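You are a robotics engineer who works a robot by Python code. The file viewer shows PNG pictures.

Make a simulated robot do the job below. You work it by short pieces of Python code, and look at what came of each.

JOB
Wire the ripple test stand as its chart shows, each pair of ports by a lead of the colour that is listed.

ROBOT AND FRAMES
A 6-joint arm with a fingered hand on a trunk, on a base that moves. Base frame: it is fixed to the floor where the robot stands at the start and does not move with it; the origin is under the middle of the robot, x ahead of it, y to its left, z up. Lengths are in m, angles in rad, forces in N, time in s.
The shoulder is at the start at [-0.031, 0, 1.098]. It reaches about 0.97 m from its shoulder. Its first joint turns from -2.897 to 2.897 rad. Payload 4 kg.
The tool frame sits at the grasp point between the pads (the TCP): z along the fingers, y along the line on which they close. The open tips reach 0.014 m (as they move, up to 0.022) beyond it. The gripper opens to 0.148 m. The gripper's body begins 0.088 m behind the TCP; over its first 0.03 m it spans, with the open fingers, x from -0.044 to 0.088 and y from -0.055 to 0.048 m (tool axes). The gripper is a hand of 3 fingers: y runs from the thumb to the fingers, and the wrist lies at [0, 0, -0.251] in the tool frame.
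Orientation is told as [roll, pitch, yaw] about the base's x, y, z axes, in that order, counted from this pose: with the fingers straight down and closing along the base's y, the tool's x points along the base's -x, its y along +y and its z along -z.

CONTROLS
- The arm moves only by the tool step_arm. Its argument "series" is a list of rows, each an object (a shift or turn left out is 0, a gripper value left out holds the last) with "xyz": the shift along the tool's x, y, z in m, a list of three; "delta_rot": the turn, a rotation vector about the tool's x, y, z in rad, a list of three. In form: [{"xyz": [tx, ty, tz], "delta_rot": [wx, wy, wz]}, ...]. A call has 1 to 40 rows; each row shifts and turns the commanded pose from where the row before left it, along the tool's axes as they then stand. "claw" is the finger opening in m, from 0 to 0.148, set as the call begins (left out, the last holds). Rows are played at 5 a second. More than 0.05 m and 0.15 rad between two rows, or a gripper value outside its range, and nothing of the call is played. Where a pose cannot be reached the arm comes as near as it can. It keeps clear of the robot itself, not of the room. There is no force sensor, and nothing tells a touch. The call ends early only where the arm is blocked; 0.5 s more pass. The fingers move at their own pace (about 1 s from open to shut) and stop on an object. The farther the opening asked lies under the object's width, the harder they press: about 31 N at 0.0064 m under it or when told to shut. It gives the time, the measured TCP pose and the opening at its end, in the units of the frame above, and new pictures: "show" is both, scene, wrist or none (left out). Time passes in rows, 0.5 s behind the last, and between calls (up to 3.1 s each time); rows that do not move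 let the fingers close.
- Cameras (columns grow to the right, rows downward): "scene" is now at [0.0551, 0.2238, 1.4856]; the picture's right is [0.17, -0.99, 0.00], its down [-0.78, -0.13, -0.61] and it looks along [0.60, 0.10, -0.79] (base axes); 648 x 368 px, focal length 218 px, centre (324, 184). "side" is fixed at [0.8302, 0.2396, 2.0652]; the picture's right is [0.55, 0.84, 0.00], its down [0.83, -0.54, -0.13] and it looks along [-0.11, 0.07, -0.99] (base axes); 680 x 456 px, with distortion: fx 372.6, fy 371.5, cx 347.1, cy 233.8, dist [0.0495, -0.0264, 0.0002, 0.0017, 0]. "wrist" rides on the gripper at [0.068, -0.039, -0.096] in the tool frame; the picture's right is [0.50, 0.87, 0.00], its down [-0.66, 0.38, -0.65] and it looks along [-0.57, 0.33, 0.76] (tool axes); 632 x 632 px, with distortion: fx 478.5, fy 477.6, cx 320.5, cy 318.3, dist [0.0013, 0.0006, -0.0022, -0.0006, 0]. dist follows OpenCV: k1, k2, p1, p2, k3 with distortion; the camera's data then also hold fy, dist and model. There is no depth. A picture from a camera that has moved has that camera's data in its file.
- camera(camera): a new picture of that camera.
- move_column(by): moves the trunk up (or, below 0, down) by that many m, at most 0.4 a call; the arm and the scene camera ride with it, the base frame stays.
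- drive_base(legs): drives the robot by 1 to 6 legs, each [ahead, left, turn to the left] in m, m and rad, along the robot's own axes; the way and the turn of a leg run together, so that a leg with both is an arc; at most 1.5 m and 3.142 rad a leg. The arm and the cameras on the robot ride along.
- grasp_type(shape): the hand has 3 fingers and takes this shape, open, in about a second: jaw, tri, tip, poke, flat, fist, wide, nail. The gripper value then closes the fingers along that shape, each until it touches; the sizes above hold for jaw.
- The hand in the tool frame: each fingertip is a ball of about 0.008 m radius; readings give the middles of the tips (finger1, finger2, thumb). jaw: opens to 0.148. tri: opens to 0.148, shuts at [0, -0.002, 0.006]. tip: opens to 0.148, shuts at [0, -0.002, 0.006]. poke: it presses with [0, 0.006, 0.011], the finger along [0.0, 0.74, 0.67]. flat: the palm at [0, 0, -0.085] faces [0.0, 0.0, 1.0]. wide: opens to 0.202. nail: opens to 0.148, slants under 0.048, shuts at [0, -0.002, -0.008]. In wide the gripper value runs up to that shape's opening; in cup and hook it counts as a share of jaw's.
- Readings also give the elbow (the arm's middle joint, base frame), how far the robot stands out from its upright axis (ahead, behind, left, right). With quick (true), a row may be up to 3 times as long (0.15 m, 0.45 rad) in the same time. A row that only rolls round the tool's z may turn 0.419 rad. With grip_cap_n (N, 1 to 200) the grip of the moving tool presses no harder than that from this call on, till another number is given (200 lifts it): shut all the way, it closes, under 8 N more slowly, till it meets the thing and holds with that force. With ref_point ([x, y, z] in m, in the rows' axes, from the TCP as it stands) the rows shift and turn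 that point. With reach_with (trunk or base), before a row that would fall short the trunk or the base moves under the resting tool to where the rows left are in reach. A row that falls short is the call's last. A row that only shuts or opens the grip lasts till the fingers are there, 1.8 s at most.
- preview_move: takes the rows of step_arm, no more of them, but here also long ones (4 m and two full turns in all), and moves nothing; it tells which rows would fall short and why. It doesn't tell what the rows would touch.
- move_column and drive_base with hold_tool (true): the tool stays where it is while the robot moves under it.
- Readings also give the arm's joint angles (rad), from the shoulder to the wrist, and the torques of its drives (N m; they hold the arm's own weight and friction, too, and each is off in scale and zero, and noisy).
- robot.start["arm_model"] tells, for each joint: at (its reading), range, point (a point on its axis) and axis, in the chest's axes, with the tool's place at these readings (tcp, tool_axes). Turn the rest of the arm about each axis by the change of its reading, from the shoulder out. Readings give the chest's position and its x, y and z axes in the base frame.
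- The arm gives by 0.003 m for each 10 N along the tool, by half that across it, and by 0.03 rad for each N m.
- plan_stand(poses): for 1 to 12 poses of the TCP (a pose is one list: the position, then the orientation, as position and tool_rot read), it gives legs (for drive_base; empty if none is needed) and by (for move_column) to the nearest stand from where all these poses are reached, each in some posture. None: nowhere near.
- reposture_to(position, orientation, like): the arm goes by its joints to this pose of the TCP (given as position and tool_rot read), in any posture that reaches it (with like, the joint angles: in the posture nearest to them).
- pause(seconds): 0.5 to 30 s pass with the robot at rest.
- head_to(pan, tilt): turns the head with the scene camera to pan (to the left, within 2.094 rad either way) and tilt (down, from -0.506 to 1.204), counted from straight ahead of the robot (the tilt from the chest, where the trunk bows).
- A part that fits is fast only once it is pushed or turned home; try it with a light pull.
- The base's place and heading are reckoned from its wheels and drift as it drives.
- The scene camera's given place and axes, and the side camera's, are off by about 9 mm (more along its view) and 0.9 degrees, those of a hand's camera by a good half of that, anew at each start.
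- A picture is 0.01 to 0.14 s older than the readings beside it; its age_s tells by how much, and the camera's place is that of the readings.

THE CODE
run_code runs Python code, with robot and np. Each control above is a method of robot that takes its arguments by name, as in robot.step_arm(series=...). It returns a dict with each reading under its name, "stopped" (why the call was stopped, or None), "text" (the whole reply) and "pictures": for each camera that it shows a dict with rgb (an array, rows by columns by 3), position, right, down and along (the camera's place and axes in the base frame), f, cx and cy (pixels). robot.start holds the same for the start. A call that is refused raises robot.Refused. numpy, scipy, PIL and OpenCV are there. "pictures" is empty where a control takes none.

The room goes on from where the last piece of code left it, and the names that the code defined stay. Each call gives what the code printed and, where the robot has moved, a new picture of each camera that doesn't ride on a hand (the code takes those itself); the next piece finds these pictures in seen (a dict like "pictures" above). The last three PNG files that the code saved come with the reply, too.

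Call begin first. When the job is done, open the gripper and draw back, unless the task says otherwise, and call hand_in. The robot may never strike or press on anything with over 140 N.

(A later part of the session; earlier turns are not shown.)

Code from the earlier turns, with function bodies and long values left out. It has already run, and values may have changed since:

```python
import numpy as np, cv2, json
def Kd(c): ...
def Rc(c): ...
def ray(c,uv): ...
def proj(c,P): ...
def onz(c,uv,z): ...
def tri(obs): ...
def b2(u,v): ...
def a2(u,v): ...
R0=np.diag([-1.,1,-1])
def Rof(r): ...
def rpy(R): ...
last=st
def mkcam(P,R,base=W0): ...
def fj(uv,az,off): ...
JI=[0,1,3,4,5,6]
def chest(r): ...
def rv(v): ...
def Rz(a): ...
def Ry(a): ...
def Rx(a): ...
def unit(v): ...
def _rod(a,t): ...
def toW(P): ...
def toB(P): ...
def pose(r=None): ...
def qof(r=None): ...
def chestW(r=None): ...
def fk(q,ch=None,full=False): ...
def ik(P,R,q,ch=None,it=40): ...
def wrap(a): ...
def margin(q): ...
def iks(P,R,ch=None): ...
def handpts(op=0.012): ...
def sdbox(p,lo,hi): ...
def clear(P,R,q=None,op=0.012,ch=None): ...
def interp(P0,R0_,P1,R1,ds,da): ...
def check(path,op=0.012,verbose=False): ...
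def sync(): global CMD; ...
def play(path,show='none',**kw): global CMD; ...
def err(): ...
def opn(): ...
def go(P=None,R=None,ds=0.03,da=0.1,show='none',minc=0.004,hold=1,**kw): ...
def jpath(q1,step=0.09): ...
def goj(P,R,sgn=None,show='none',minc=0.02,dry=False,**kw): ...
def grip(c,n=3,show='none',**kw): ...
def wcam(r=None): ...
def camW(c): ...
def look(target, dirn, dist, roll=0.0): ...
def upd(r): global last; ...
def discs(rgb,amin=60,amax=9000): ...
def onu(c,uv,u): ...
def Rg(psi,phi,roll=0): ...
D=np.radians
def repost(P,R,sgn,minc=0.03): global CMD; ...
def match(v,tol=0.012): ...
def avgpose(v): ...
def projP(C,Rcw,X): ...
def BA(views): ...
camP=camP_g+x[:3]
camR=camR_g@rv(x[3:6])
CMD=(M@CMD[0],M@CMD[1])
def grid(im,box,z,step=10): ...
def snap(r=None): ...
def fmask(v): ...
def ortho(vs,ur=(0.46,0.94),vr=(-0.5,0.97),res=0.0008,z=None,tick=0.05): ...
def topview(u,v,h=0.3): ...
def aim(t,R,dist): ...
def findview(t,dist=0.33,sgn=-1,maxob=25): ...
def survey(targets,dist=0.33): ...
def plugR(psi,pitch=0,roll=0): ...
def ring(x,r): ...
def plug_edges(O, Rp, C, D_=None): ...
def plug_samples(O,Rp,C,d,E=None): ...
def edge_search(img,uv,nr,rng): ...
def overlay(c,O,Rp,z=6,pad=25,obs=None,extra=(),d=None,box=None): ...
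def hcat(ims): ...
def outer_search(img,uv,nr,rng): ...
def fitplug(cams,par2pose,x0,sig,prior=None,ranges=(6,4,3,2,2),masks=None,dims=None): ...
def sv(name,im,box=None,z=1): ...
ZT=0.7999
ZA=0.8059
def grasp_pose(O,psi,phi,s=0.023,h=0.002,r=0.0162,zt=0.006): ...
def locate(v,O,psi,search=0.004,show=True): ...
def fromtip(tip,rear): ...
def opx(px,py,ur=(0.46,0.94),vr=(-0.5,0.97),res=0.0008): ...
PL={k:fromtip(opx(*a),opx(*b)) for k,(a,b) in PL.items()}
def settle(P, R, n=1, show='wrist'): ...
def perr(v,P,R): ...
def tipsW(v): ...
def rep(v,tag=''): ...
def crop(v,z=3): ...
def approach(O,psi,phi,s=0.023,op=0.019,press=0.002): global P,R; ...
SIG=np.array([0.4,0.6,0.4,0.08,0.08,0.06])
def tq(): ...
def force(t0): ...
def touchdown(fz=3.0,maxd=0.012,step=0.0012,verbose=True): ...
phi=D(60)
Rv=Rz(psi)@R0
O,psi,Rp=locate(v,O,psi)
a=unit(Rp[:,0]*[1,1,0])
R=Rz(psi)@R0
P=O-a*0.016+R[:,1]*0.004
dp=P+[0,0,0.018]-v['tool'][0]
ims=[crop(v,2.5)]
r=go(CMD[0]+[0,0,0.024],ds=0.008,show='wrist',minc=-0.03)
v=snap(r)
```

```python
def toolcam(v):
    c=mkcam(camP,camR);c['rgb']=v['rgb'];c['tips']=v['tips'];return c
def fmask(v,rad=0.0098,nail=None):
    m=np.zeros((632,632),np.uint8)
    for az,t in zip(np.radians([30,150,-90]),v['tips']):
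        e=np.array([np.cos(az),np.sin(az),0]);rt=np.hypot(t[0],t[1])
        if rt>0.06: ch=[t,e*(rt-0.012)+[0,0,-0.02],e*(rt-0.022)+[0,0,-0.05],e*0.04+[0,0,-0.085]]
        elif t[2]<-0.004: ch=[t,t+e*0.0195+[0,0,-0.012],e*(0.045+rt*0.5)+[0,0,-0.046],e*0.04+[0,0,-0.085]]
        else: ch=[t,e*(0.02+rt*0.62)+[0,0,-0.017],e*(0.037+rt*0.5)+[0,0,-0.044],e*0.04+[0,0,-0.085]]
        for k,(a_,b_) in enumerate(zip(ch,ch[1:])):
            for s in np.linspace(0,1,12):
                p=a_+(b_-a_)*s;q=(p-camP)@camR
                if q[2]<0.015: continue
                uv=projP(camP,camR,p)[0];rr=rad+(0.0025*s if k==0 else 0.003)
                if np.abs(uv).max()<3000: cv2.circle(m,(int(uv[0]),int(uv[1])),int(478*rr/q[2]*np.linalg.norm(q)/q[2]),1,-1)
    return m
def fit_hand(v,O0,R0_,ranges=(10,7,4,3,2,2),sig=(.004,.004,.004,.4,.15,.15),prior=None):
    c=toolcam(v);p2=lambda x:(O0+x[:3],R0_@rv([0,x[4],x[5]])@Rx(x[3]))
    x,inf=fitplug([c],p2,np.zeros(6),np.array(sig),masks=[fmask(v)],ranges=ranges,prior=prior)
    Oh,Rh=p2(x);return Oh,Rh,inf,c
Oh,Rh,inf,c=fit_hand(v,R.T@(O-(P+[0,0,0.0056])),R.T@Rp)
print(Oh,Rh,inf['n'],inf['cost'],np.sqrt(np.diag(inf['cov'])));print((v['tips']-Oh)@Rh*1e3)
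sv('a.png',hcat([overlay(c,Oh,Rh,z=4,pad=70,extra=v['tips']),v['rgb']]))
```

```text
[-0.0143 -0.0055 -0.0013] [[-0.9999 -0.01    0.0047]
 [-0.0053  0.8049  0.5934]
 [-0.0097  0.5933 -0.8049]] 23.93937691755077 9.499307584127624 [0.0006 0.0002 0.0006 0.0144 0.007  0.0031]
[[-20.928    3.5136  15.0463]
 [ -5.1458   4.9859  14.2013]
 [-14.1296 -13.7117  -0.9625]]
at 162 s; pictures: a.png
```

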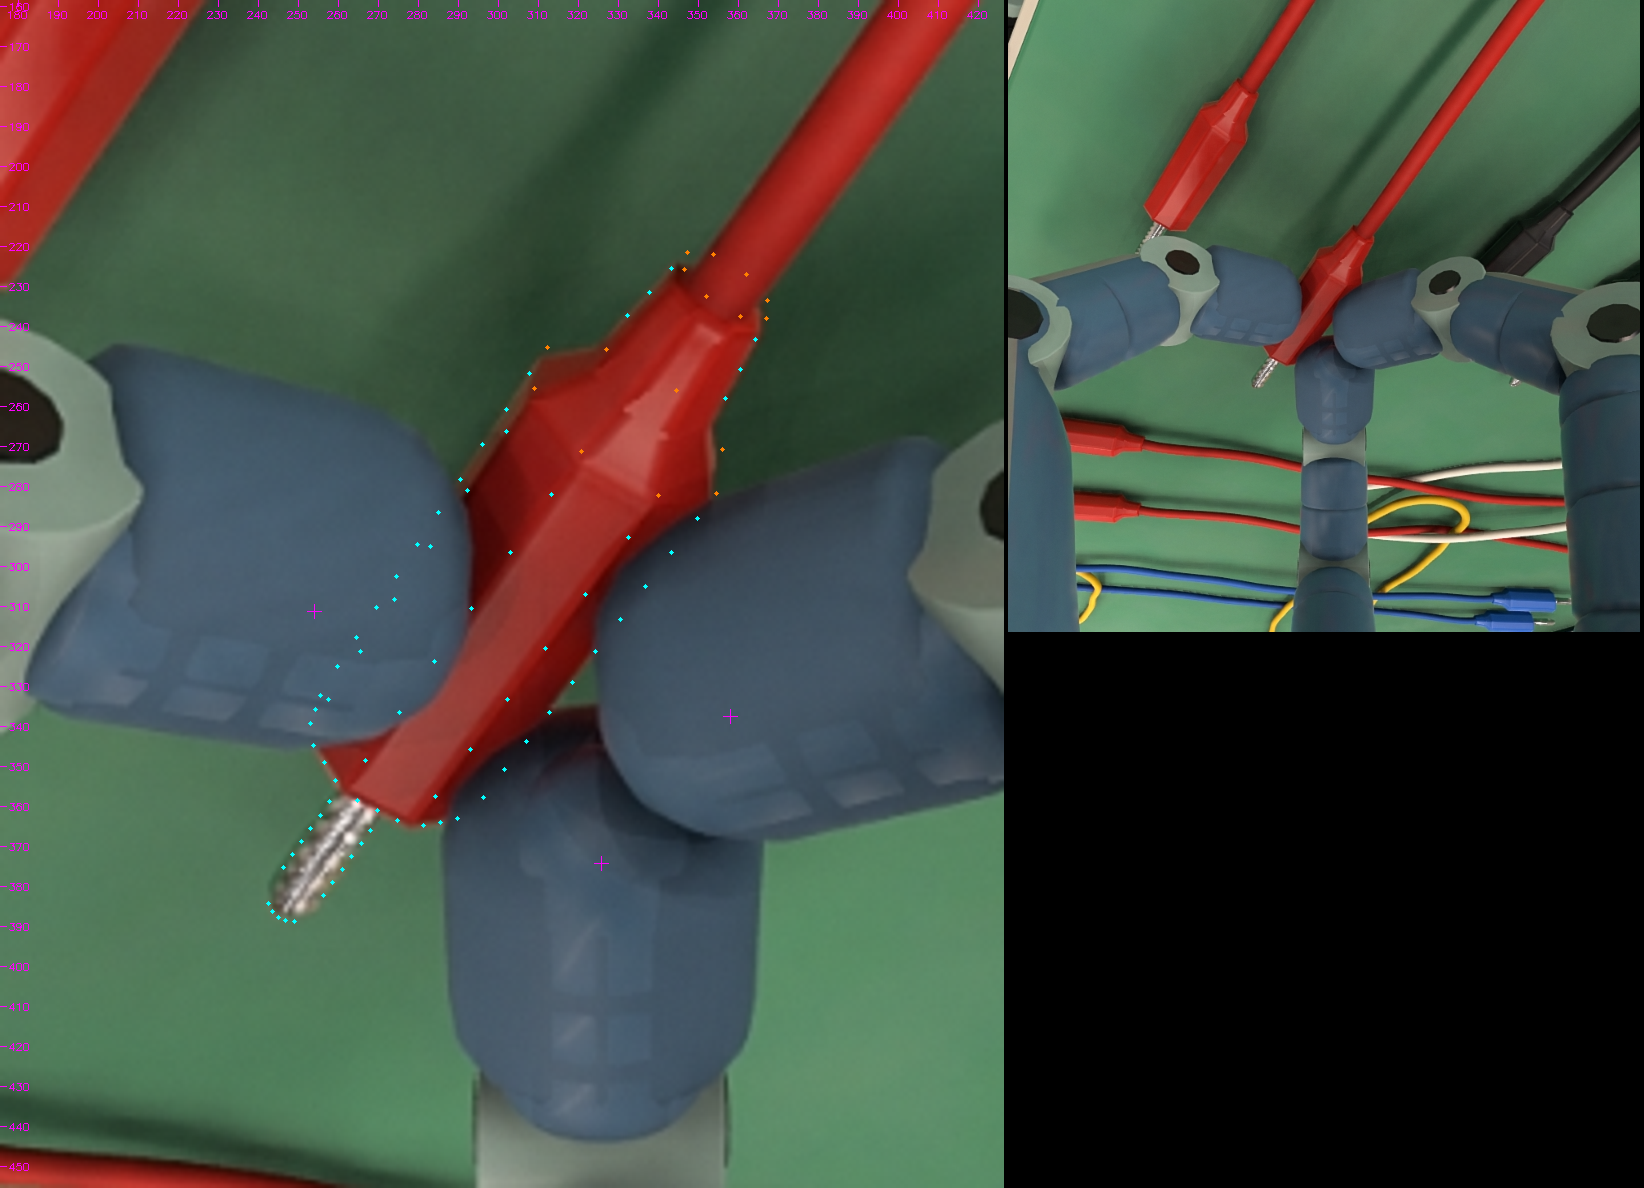

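```python
go(CMD[0]+[0,0,-0.018],ds=0.006,minc=-0.03)
ims=[]
for cap in (10,20,200):
    v=snap(grip(0.0,n=6,show='wrist',grip_cap_n=cap));rep(v,cap);print(last['fingertips']);ims.append(crop(v,2.5))
sv('a.png',hcat(ims))
```

```text
10 op 0.009 err [ 0.8  1.3 10.4] tq [-1.04, -16.6, 0.65, -3.5, -0.05, 0.03, -0.12] [[-23.0, 9.8, 14.7], [-9.8, 10.8, 14.7], [-16.6, -11.3, 10.2]]
[[0.0059, 0.0053, -0.01], [-0.0073, 0.0063, -0.0101], [-0.0005, -0.016, -0.0063]]
20 op 0.0 err [ 0.9  0.4 11. ] tq [-0.55, -15.28, 0.47, -2.89, -0.07, 0.09, -0.13] [[-20.4, 7.7, 13.7], [-9.4, 5.9, 14.3], [-16.0, -2.1, 12.1]]
[[0.0042, 0.0032, -0.0085], [-0.0068, 0.0014, -0.0092], [-0.0002, -0.0066, -0.0072]]
200 op 0.0 err [ 0.8  0.4 10.9] tq [-0.77, -15.64, 0.83, -3.08, -0.03, 0.08, -0.15] [[-20.3, 7.6, 13.6], [-9.3, 5.8, 14.2], [-16.3, -2.6, 12.8]]
[[0.0042, 0.0032, -0.0085], [-0.0068, 0.0014, -0.0092], [0.0002, -0.007, -0.008]]
at 168 s; pictures: scene, side, a.png
```

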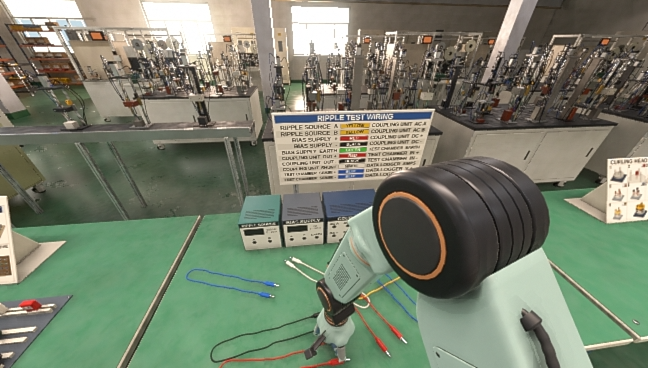

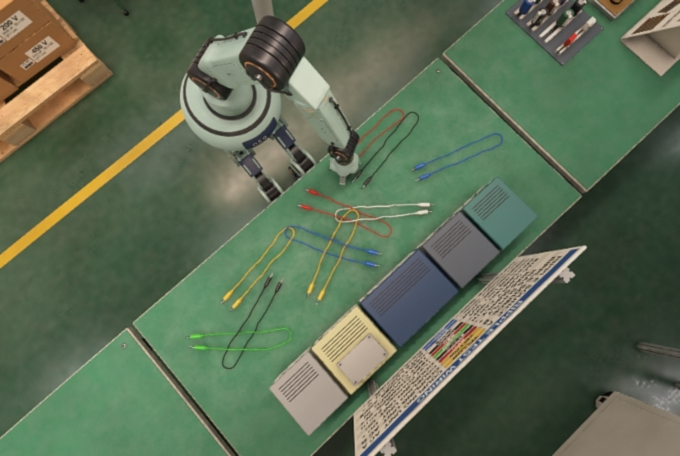

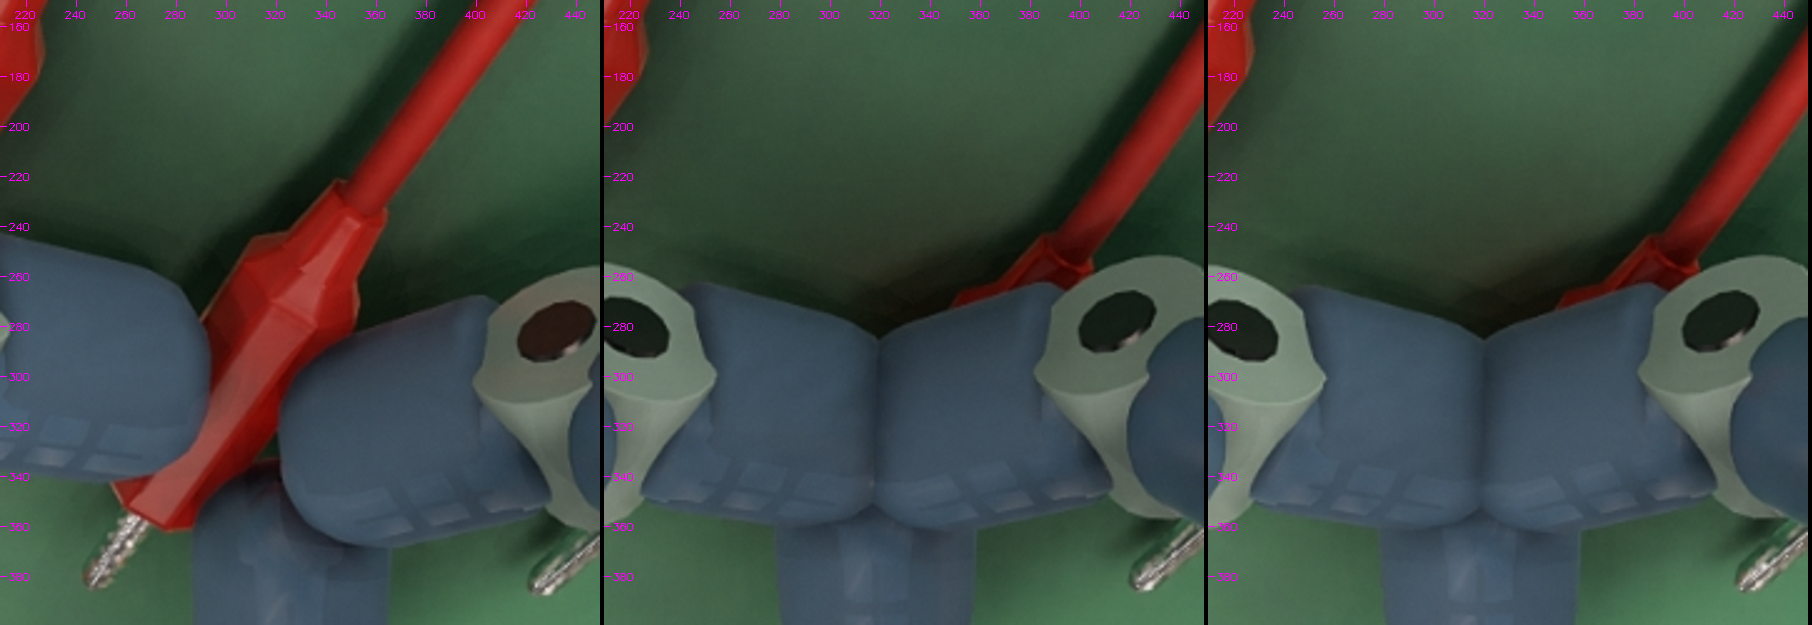

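```python
go(CMD[0]+[0,0,0.06],minc=-0.03)
r=upd(robot.grasp_type(shape='tip'))
v=snap(grip(0.09,show='wrist',grip_cap_n=200));O,psi,Rp=locate(v,O+[0.006,0,0],psi,search=0.006)
sv('a.png',hcat([v['rgb'],overlay(v,O,Rp,z=4)]))
def gpose(O,psi,phi,beta,s=0.019,lat=0.004,h=0.003,r=0.014,zt=0.006):
    R=Rg(psi+beta,phi);a=np.array([np.cos(psi),np.sin(psi),0]);b=np.array([-a[1],a[0],0])
    cen=np.array([O[0],O[1],ZA])-a*s+b*lat+[0,0,h+0.5*r*np.cos(phi)]
    return cen-R[:,2]*zt,R
P,R=gpose(O,psi,D(65),D(30));print([(q.round(2).tolist(),round(margin(q),2)) for q in iks(P,R)],qof())
```

```text
plug [0.5754 0.3456 0.8059] psi -76.7 roll 2.0 n 47 cost 8
[([-0.58, 0.53, 2.24, 1.83, -0.53, 0.53], 0.33), ([-0.58, 0.53, 2.24, -1.32, 0.53, -2.61], 0.33)] [-0.33   0.335  2.194 -0.113  0.469  0.225]
at 172 s; pictures: scene, side, a.png
```

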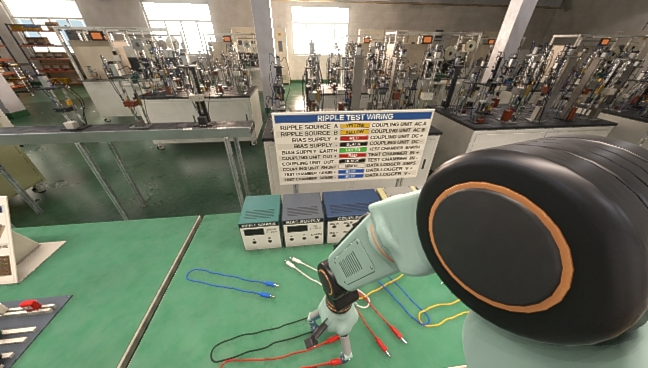

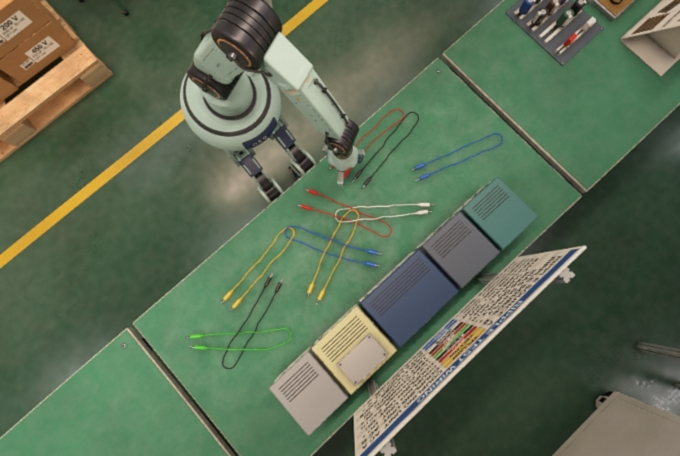

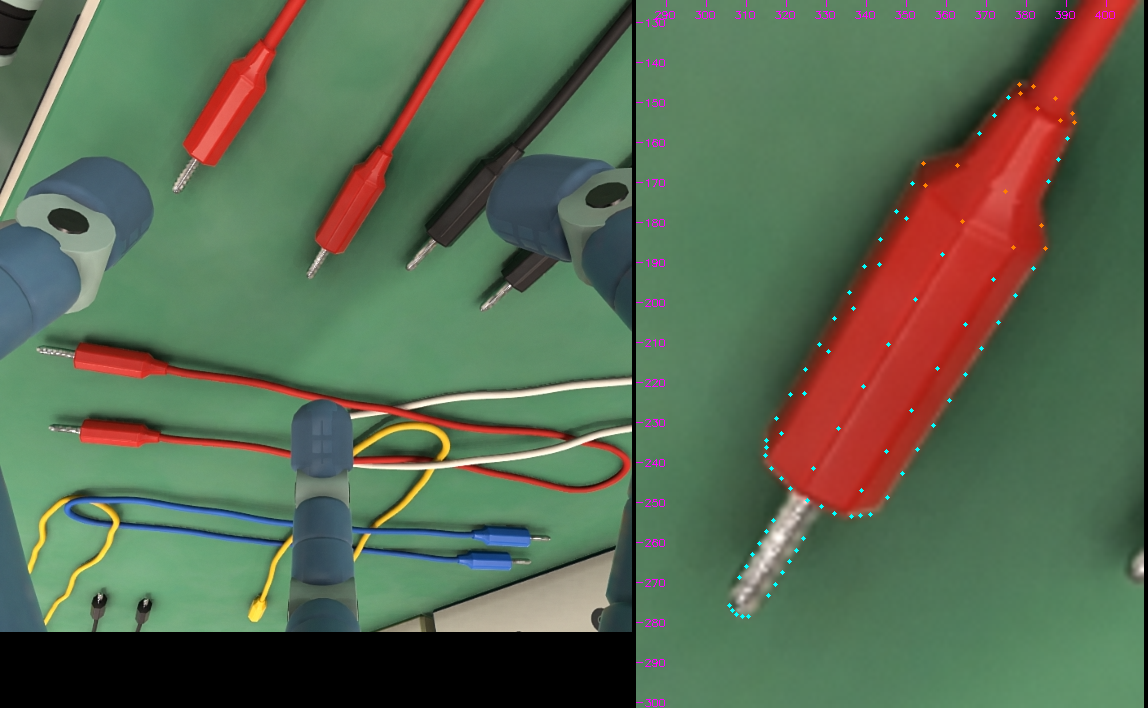

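```python
def pick_at(O_,psi_,phi,beta,s=0.019,lat=0.004,op=0.025,op2=0.019,cap=6,fz=4.0,lift=0.02,relocate=True):
    global P,R,O,psi,Rp
    O,psi=O_,psi_
    P,R=gpose(O,psi,phi,beta,s,lat)
    if relocate:
        v=snap(go(P+[0,0,0.035],R,show='wrist',hold=2,claw=0.07,grip_cap_n=200,minc=-0.002));O,psi,Rp=locate(v,O,psi,search=0)
        P,R=gpose(O,psi,phi,beta,s,lat)
    grip(op,n=2,grip_cap_n=200)
    go(P+[0,0,0.014],R,ds=0.015,minc=-0.003,hold=2)
    v=snap();dp=P+[0,0,0.014]-v['tool'][0]
    v=snap(go(P+dp+[0,0,0.004],R,ds=0.004,minc=-0.01,hold=1,show='wrist'));rep(v,'near')
    if op2: grip(op2,n=2)
    touchdown(fz,maxd=0.009);v=snap();rep(v,'down');ims=[crop(v,2.5)]
    v=snap(grip(0.0,n=7,show='wrist',grip_cap_n=cap));rep(v,'shut');ims.append(crop(v,2.5))
    v=snap(go(CMD[0]+[0,0,lift],ds=0.005,show='wrist',minc=-0.03));rep(v,'up');print(last['fingertips']);ims.append(crop(v,2.5))
    return v,ims
go(CMD[0]+[0,0,0.05])
repost(P+[0,0,0.11],R,-1)
v,ims=pick_at(O,psi,D(65),D(30),lift=0.012)
sv('a.png',hcat(ims))
```

```text
plug [0.5751 0.3461 0.8061] psi -76.6 roll 2.0 n 48 cost 12
near op 0.0261 err [ 1.2 -0.4  2.3] tq [-1.13, -16.63, 0.92, -2.35, -0.19, -0.2, -0.13] [[-3.2, 13.7, 16.5], [-17.9, -14.2, 4.6], [-34.7, 15.4, 4.8]]
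touchdown [np.float64(1.6), np.float64(4.3)]
down op 0.017 err [ 0.9 -0.5  1.7] tq [-0.59, -14.54, 1.14, -2.15, -0.16, -0.11, -0.14] [[-7.6, 11.9, 14.3], [-17.4, -9.9, 5.8], [-31.1, 12.5, 3.0]]
shut op 0.0134 err [ 0.5 -0.5  3.2] tq [-1.33, -13.52, 1.41, -1.65, 0.11, 0.34, -0.15] [[-12.8, 9.1, 15.0], [-17.6, -5.7, 9.5], [-27.8, 9.9, 8.1]]
up op 0.0129 err [ 1.6 -0.7 13.6] tq [-1.47, -15.63, 0.96, -3.23, -0.16, -0.33, -0.07] [[-14.8, 9.4, 25.4], [-18.1, -4.2, 19.4], [-27.4, 11.2, 18.5]]
[[0.0064, 0.0022, 0.0022], [-0.0085, 0.0051, 0.0039], [0.0001, -0.0107, 0.0042]]
at 186 s; pictures: scene, side, a.png
```

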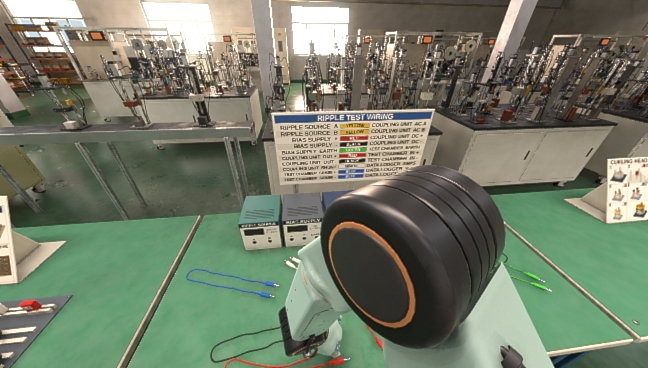

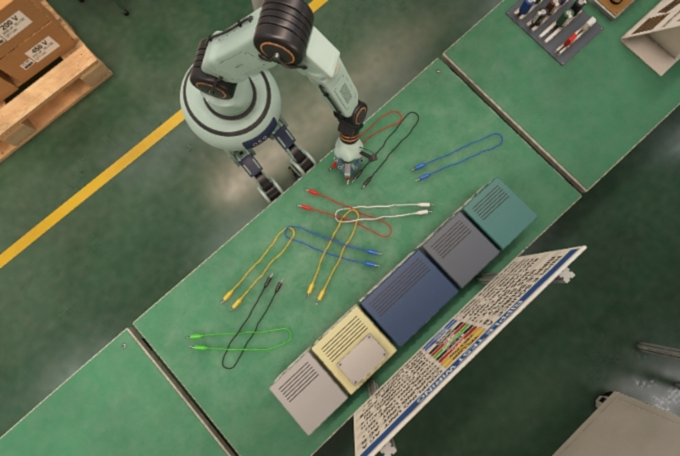

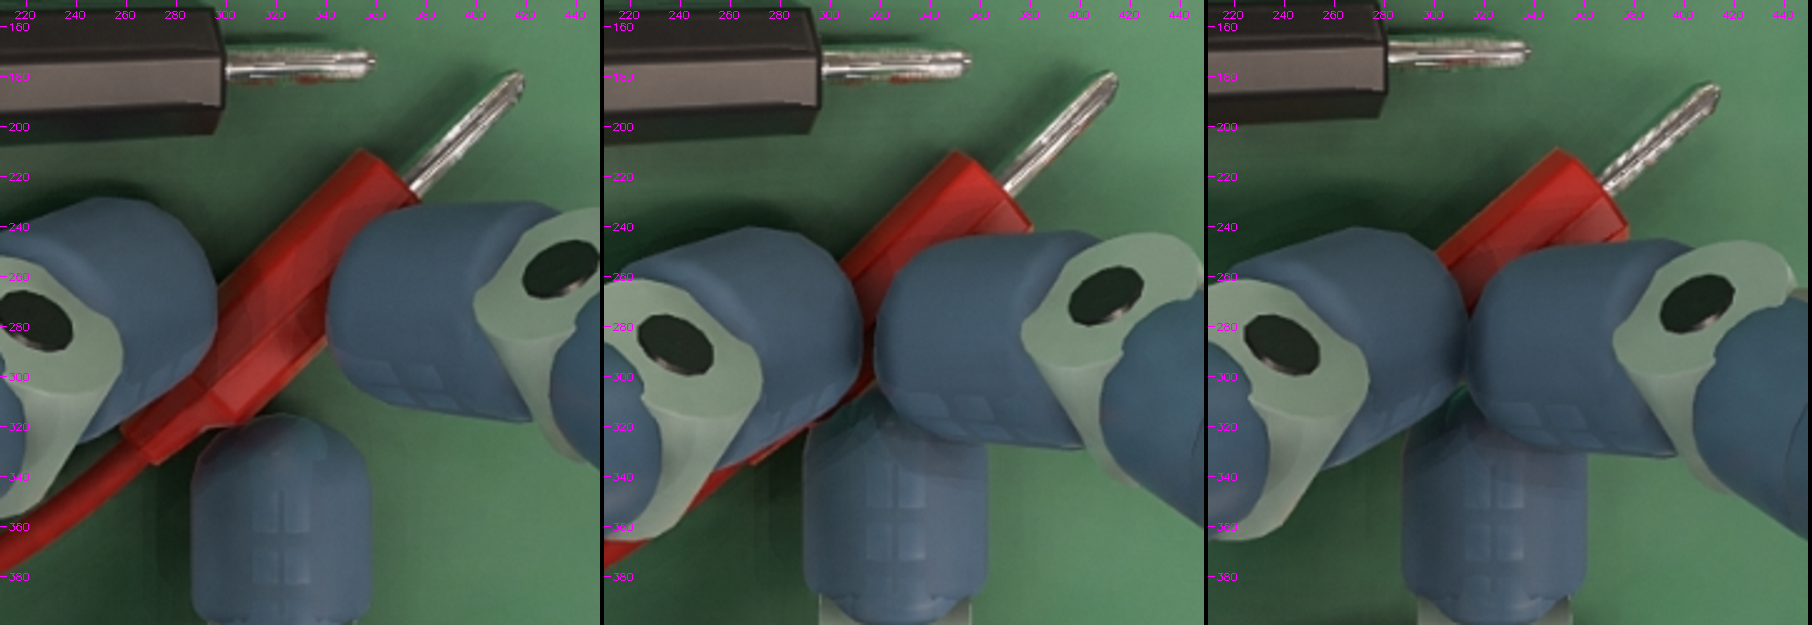

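```python
go(CMD[0]+[0.005,-0.055,0],ds=0.01,minc=-0.03)
v=snap(go(CMD[0]+[0,0,-0.009],ds=0.003,minc=-0.03,show='wrist'));rep(v);ims=[crop(v,2.5)]
grip(0.03,grip_cap_n=200)
go(CMD[0]+[0,0,0.05],minc=-0.03)
v=snap(grip(0.09,show='wrist'))
sv('a.png',hcat(ims+[ortho([v],ur=(0.48,0.70),vr=(0.2,0.45),res=0.0003,z=ZA,tick=0.02)]))
```

```text
op 0.0 err [  6.4 -55.7   4.7] tq [-2.12, -13.62, 0.78, -2.57, -0.02, 0.32, -0.12] [[43.7, 1.1, 12.2], [39.4, -8.9, 9.0], [32.7, 0.1, 8.6]]
at 193 s; pictures: scene, side, a.png
```

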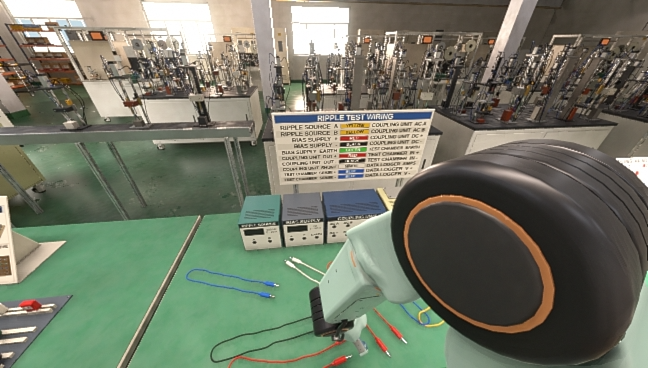

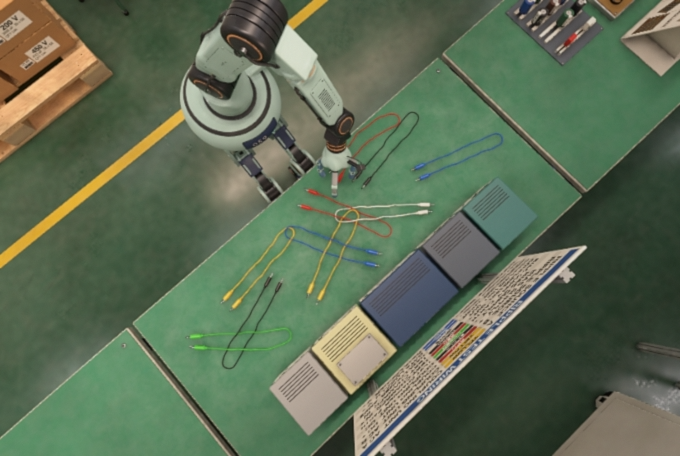

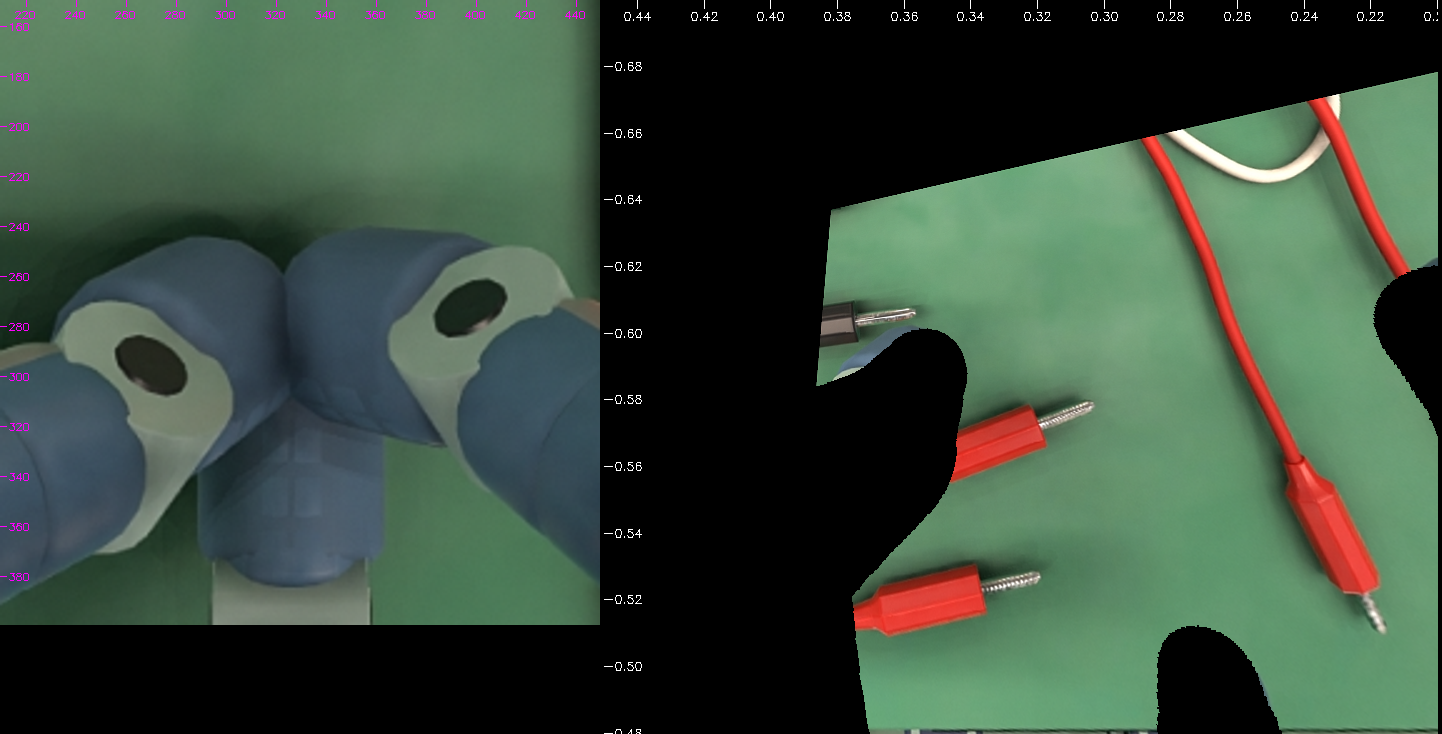

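```python
PL['r1a']=fromtip([0.5785,0.303],[0.565,0.342])
go(CMD[0]+[0,0,0.05])
Rv=Rz(D(-75))@R0
repost([0.70,0.46,ZT+0.11],Rv,+1)
for sh,op,z0 in (('nail',0.023,0.012),('tip',0.023,0.024)):
    upd(robot.grasp_type(shape=sh));grip(op,n=4)
    go([0.70,0.46,ZT+z0+0.006],Rv,minc=-0.03);go([0.70,0.46,ZT+z0],Rv,minc=-0.03,hold=2)
    t0=tq()
    for i in range(14):
        v=snap(play([(CMD[0]+[0,0,-0.001],CMD[1])],show='wrist'));f=force(t0)
        print(sh,round((CMD[0][2]-ZT)*1e3,1),round((v['tool'][0][2]-ZT)*1e3,1),f.round(1),((tipsW(v)[:,2]-ZT)*1e3).round(1))
        if f[2]>9: break
    go([0.70,0.46,ZT+0.05],Rv,minc=-0.03)
```

```text
nail 11.0 11.0 [-0.4 -0.   0.4] [19.5 19.5 19. ]
nail 10.0 10.3 [-0.2  0.  -0.3] [18.9 18.9 18.3]
nail 9.0 9.0 [-0.4  0.  -0.4] [17.5 17.5 17. ]
nail 8.0 7.7 [-0.1 -0.1 -0.5] [16.2 16.2 15.7]
nail 7.0 7.0 [-0.2 -0.  -0.3] [15.6 15.6 15.1]
nail 6.0 6.1 [-0.3 -0.2  0.6] [14.7 14.7 14.1]
nail 5.0 5.3 [-0.2 -0.1  0.3] [13.9 13.9 13.3]
nail 4.0 4.0 [-0.2 -0.1 -0.3] [12.5 12.5 12. ]
nail 3.0 3.2 [ 0.2  0.  -1. ] [11.8 11.8 11.2]
nail 2.0 2.5 [-0.4 -0.1  0.3] [11.  11.  10.5]
nail 1.0 1.8 [ 0.4 -0.3 -0.5] [10.3 10.3  9.8]
nail 0.0 0.4 [0.3 0.  0.5] [8.9 8.9 8.4]
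nail -1.0 0.2 [0.3 0.1 1.8] [7.6 8.7 8.2]
nail -2.0 0.3 [-0.1 -0.8  2.9] [7.5 8.8 8.3]
tip 23.0 23.8 [-0.2  0.4 -0.5] [17.9 17.6 17.6]
tip 22.0 23.3 [-0.1  0.2 -0.4] [17.4 17.1 17.1]
tip 21.0 22.0 [-0.3  0.3  0.6] [16.2 15.9 15.9]
tip 20.0 20.9 [-0.3  0.3 -0.2] [15.  14.8 14.7]
tip 19.0 20.3 [-0.2  0.3 -0.7] [14.4 14.1 14.1]
tip 18.0 20.3 [ 0.   0.1 -0.6] [14.5 14.2 14.2]
tip 17.0 17.4 [-0.2  0.1 -0.6] [11.5 11.3 11.3]
tip 16.0 16.9 [-0.2  0.2 -1. ] [11.1 10.8 10.7]
tip 15.0 15.9 [-0.3  0.4 -0.9] [10.   9.7  9.7]
tip 14.0 15.7 [-0.2 -0.1  2.3] [9.9 9.6 9.6]
tip 13.0 15.7 [ 0.3 -1.3  4.4] [9.9 9.5 9.5]
tip 12.0 15.5 [-0.3 -0.5  6. ] [10.7  9.   9.3]
tip 11.0 15.4 [-0.7  1.7  9.3] [8.9 9.8 9.2]
at 224 s; pictures: scene, side
```

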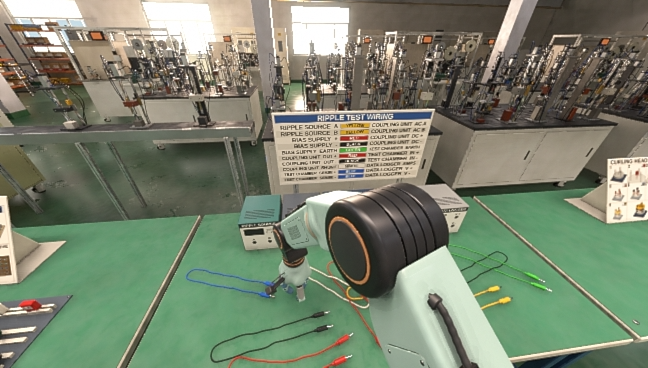

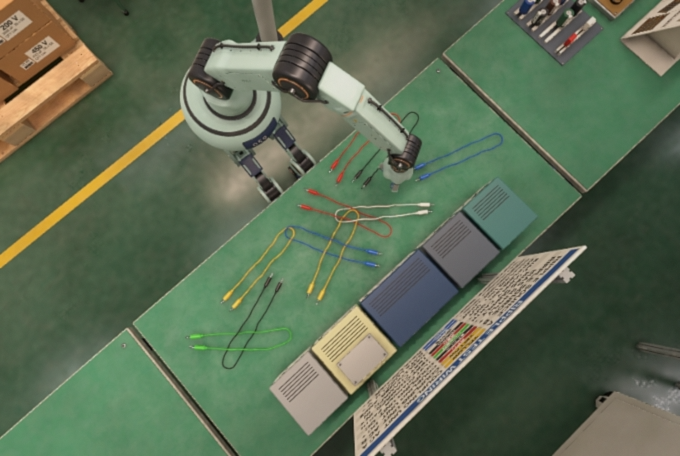

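```python
def vpose(O,psi,k,s=0.016,lat=0.004,z=0.0):
    # upright pinch; k: hand yaw in steps of 60 deg (even: single finger on the right, odd: on the left)
    a=np.array([np.cos(psi),np.sin(psi),0]);b=np.array([-a[1],a[0],0])
    P=np.array([O[0],O[1],ZT+z])-a*s+b*lat*(1 if k%2==0 else -1)
    return P,Rz(psi+k*np.pi/3)@R0
def vpick(O_,psi_,k,shape='nail',s=0.016,op=0.024,cap=5,fz=3.5,lift=0.016,search=0.004):
    global P,R,O,psi,Rp
    O,psi=O_,psi_;z=0.0005 if shape=='nail' else 0.0157
    P,R=vpose(O,psi,k,s,z=z)
    if last['shape']!=shape: upd(robot.grasp_type(shape=shape))
    v=snap(go(P+[0,0,0.04],R,show='wrist',hold=2,claw=0.08,grip_cap_n=200,minc=-0.02));O,psi,Rp=locate(v,O,psi,search=search)
    P,R=vpose(O,psi,k,s,z=z)
    grip(op,n=3)
    go(P+[0,0,0.016],R,ds=0.015,minc=-0.02,hold=2)
    v=snap();dp=P+[0,0,0.016]-v['tool'][0]
    v=snap(go(P+dp+[0,0,0.002],R,ds=0.004,minc=-0.03,hold=1,show='wrist'));rep(v,'near')
    touchdown(fz,maxd=0.008);v=snap();rep(v,'down');ims=[crop(v,2.5)]
    v=snap(grip(0.0,n=7,show='wrist',grip_cap_n=cap));rep(v,'shut');ims.append(crop(v,2.5))
    v=snap(go(CMD[0]+[0,0,lift],ds=0.006,show='wrist',minc=-0.03));rep(v,'up');print(last['fingertips']);ims.append(crop(v,2.5))
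    return v,ims
go(CMD[0]+[0,0,0.04],minc=-0.01)
v,ims=vpick(*PL['r1a'],1,lift=0.01)
sv('a.png',hcat(ims))
```

```text
plug [0.5727 0.3207 0.8063] psi -69.0 roll -2.0 n 46 cost 10
near op 0.0232 err [1.7 0.4 2.3] tq [-0.32, -16.33, 1.01, -3.32, -0.01, 0.11, -0.17] [[-32.6, -12.1, 4.6], [-15.4, 17.1, 5.3], [1.0, -12.4, 4.6]]
touchdown [np.float64(1.1), np.float64(0.3), np.float64(3.1), np.float64(5.0)]
down op 0.0246 err [ 1.1  0.8 -0.7] tq [-1.45, -14.52, 0.89, -2.85, 0.04, -0.1, -0.1] [[-33.5, -12.0, 2.3], [-15.2, 17.0, 3.0], [0.4, -12.7, 2.4]]
shut op 0.0176 err [ 1.2  1.8 -1.5] tq [-0.33, -15.22, 1.11, -2.11, -0.09, 0.26, -0.15] [[-29.2, -10.0, 0.8], [-17.9, 14.3, 2.6], [-4.7, -9.8, 1.0]]
up op 0.0165 err [0.9 1.  7. ] tq [-0.87, -16.0, 0.98, -3.41, -0.01, 0.13, -0.19] [[-28.6, -10.8, 9.3], [-15.7, 13.9, 9.9], [-4.1, -10.7, 9.5]]
[[0.0127, 0.0065, -0.0084], [-0.0151, 0.0078, -0.0083], [0.0003, -0.0146, -0.0086]]
at 237 s; pictures: scene, side, a.png
```

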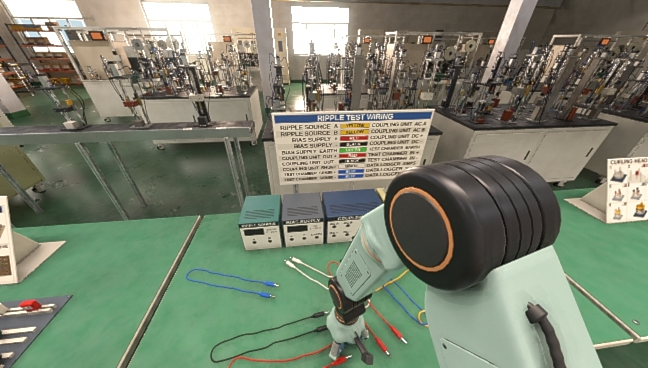

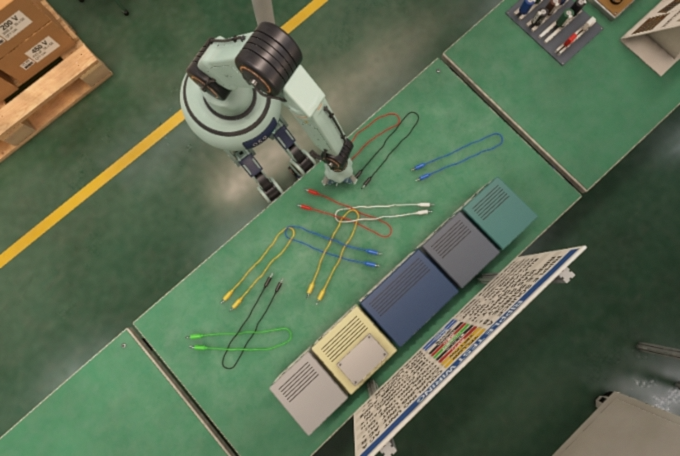

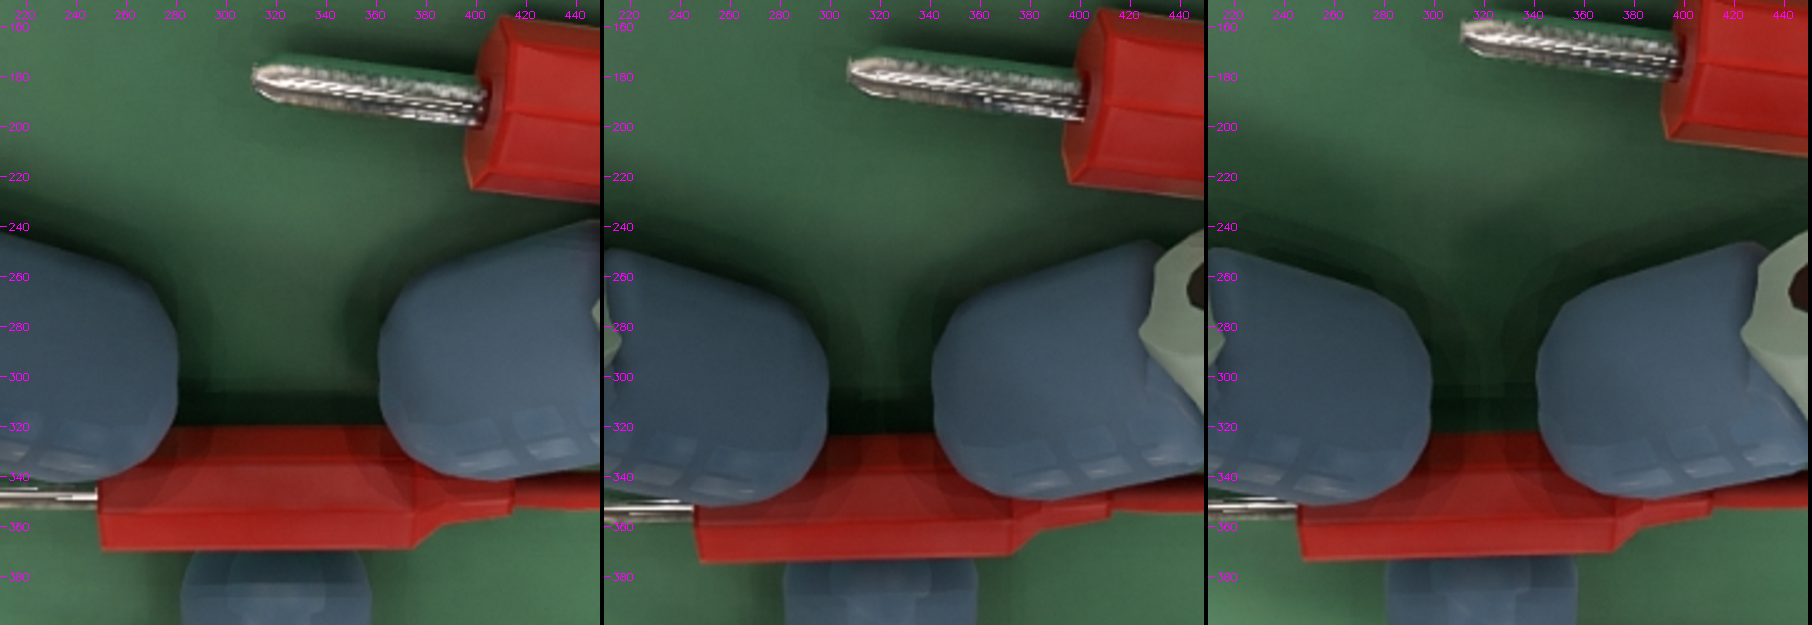

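```python
def putdown(dz_guess=0.0,op=0.026,up=0.04):
    touchdown(2.0,maxd=0.012,step=0.0015,verbose=False)
    grip(op,n=3,grip_cap_n=200)
    go(CMD[0]+[0,0,up],minc=-0.03)
go(CMD[0]+[0.008,-0.025,0],ds=0.01,minc=-0.03);go(CMD[0]+[0,0,-0.004],minc=-0.03)
putdown()
O=O+[0.008,-0.025,0]
go(CMD[0]+[0,0,0.06]);upd(robot.grasp_type(shape='tip'));grip(0.07)
phi=D(37)
P,R=grasp_pose(O,psi,phi,s=0.024,h=0.003,r=0.0145)
repost(P+[0,0,0.11],R,-1)
v=snap(go(P+[0,0,0.04],R,show='wrist',hold=2));O,psi,Rp=locate(v,O,psi)
def tpick(phi,s=0.024,op=0.022,op2=0.017,fz=5,cap=2,n=10,lift=0.01,beta=0,lat=0):
    global P,R
    P,R=gpose(O,psi,phi,beta,s-0.5*0.0145*np.sin(phi),lat,r=0.0145)
    grip(op,n=2,grip_cap_n=200)
    go(P+[0,0,0.016],R,ds=0.015,minc=-0.003,hold=2)
    v=snap();dp=P+[0,0,0.016]-v['tool'][0]
    v=snap(go(P+dp+[0,0,0.004],R,ds=0.004,minc=-0.01,hold=1,show='wrist'));rep(v,'near')
    e=P-v['tool'][0];e[2]=0;CMD0=CMD[0]+0.7*e
    if op2: play([(CMD0,R)]*2,claw=op2)
    touchdown(fz,maxd=0.01);v=snap();rep(v,'down');ims=[crop(v,2.5)]
    v=snap(grip(0.0,n=n,show='wrist',grip_cap_n=cap));rep(v,'shut');ims.append(crop(v,2.5))
    v=snap(go(CMD[0]+[0,0,lift],ds=0.004,show='wrist',minc=-0.03));rep(v,'up');print(last['fingertips']);ims.append(crop(v,2.5))
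    return v,ims
v,ims=tpick(phi)
sv('a.png',hcat(ims))
```

```text
plug [0.5819 0.2956 0.8063] psi -70.3 roll 1.0 n 48 cost 12
near op 0.0213 err [ 0.5 -0.8  4.4] tq [-1.89, -18.79, 0.66, -1.65, -0.02, -0.54, -0.13] [[-7.1, 1.2, 27.8], [-23.7, -16.0, 6.9], [-24.8, 16.9, 4.4]]
touchdown [np.float64(0.2), np.float64(0.0), np.float64(1.6), np.float64(4.9), np.float64(8.4)]
down op 0.0183 err [-0.1  1.3 -0.4] tq [-2.28, -15.15, 0.92, -1.41, 0.37, 1.18, -0.1] [[-11.1, 1.6, 20.4], [-25.6, -14.1, 3.6], [-26.1, 13.5, 2.5]]
shut op 0.0137 err [ 0.3  1.6 -1.3] tq [-1.88, -15.91, 1.05, -1.01, 0.4, 0.42, -0.19] [[-18.5, 1.5, 14.0], [-25.4, -12.9, 3.4], [-26.7, 12.2, 2.9]]
up op 0.0126 err [-0.5  0.6  8.6] tq [-1.77, -18.31, 0.98, -2.18, -0.22, -0.77, -0.1] [[-19.1, 0.1, 23.1], [-24.4, -14.5, 12.7], [-26.0, 12.5, 12.2]]
[[0.0046, 0.0029, 0.0033], [-0.0128, 0.0094, 0.0056], [0.0, -0.0144, 0.0043]]
at 263 s; pictures: scene, side, a.png
```

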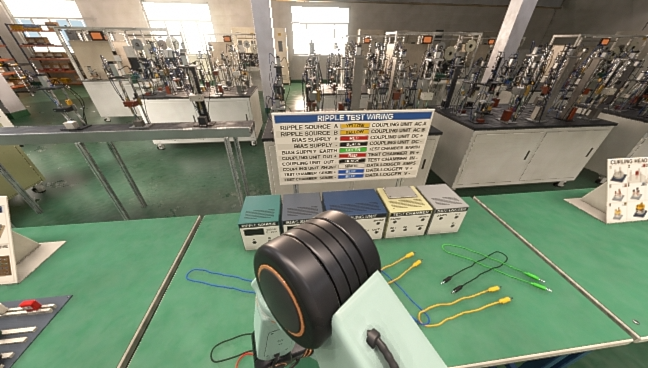

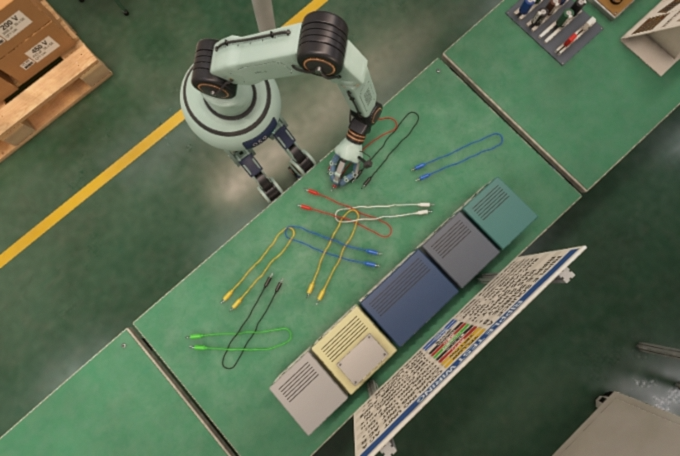

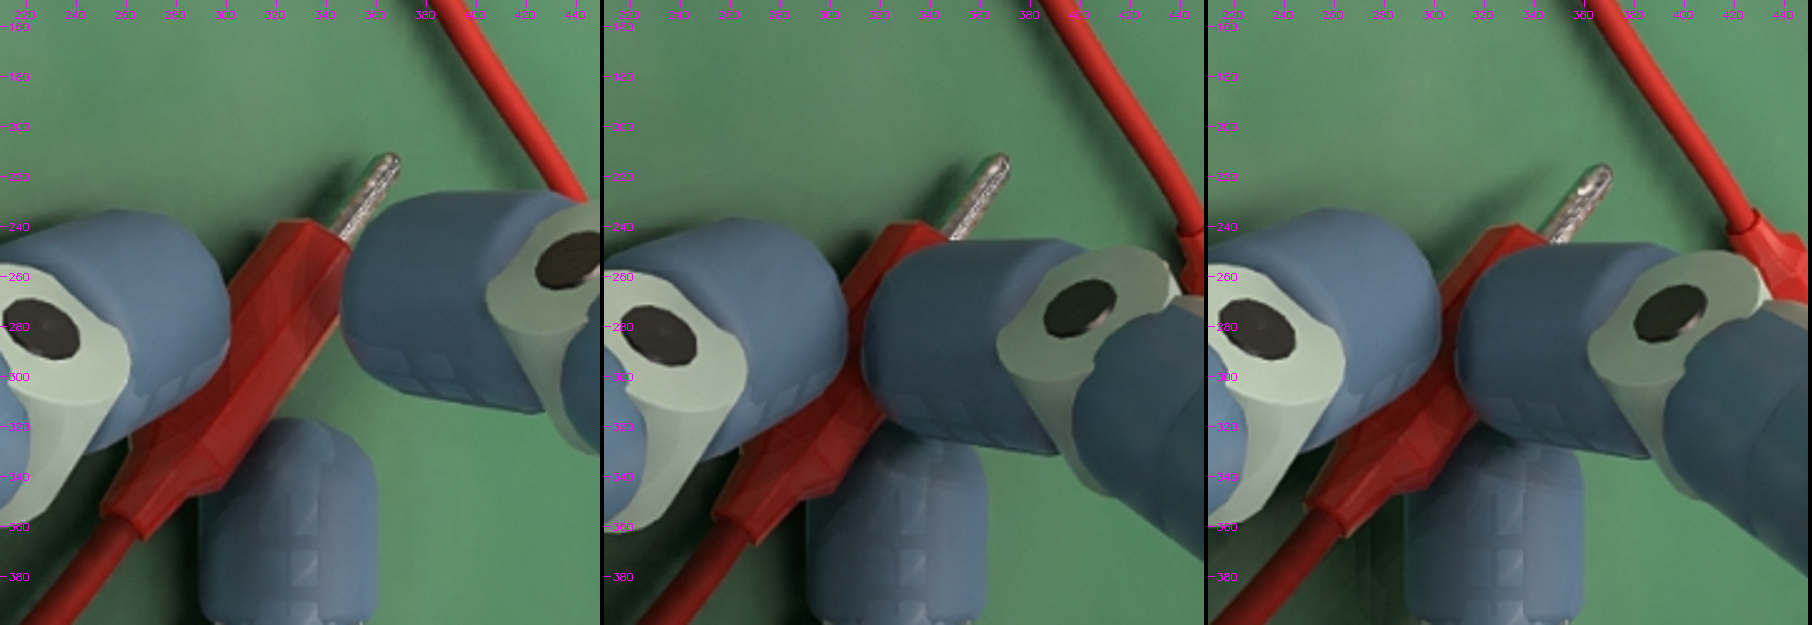

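```python
O0h=R.T@(O-(P+[0,0,-0.001]));R0h=R.T@plugR(psi)
def inhand(v,tag='',O0=None,R0_=None,ranges=(8,5,3,2,2)):
    global Oh,Rh
    Oh,Rh,inf,c=fit_hand(v,Oh if O0 is None else O0,Rh if R0_ is None else R0_,ranges=ranges)
    tip=Oh+Rh[:,0]*0.018
    aw=v['tool'][1]@Rh[:,0]
    print(tag,'op',last['opening'],'tip',(tip*1e3).round(1),'dir',Rh[:,0].round(3),'world psi,elev',np.degrees([np.arctan2(aw[1],aw[0]),np.arcsin(aw[2])]).round(1),'n',round(inf['n']),'c',round(inf['cost'],1),'tips',((v['tips']-Oh)@Rh*1e3).round(1).tolist())
    return overlay(c,Oh,Rh,z=3,box=(230,180,420,390))
ims=[inhand(v,'0',O0h,R0h)]
v=snap(play([CMD]*25,show='wrist'));ims.append(inhand(v,'5s'))
for cap in (3,4,6):
    v=snap(grip(0.0,n=8,show='wrist',grip_cap_n=cap));ims.append(inhand(v,cap))
sv('a.png',hcat([ims[0],ims[1],ims[-1]]))
```

```text
0 op 0.0126 tip [17.6  9.7 36.1] dir [0.675 0.313 0.669] world psi,elev [-66.2  11. ] n 17 c 10.3 tips [[-14.8, 0.7, 14.6], [-23.0, -12.5, 4.1], [-22.6, 14.4, 6.3]]
5s op 0.0119 tip [19.8  7.1 35.4] dir [0.722 0.24  0.649] world psi,elev [-61.1  11.9] n 18 c 9.2 tips [[-14.8, 0.8, 14.2], [-24.6, -12.0, 4.0], [-21.7, 14.8, 5.3]]
3 op 0.011 tip [21.6  5.2 35.5] dir [0.859 0.126 0.497] world psi,elev [-50.1  20.3] n 16 c 10.7 tips [[-11.6, 14.6, 10.7], [-24.7, 2.4, 13.0], [-18.8, 20.0, -3.2]]
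4 op 0.0114 tip [22.   4.2 35.8] dir [ 0.864 -0.025  0.502] world psi,elev [-41.8  16.6] n 17 c 9.1 tips [[-12.0, 16.8, 7.3], [-27.1, 5.8, 6.8], [-17.0, 22.2, -7.5]]
6 op 0.0082 tip [22.7  3.9 33.1] dir [0.853 0.094 0.514] world psi,elev [-48.7  18.6] n 21 c 14.1 tips [[-13.8, 10.7, 10.4], [-24.2, -1.0, 10.0], [-17.6, 18.2, -2.5]]
at 273 s; pictures: scene, side, a.png
```

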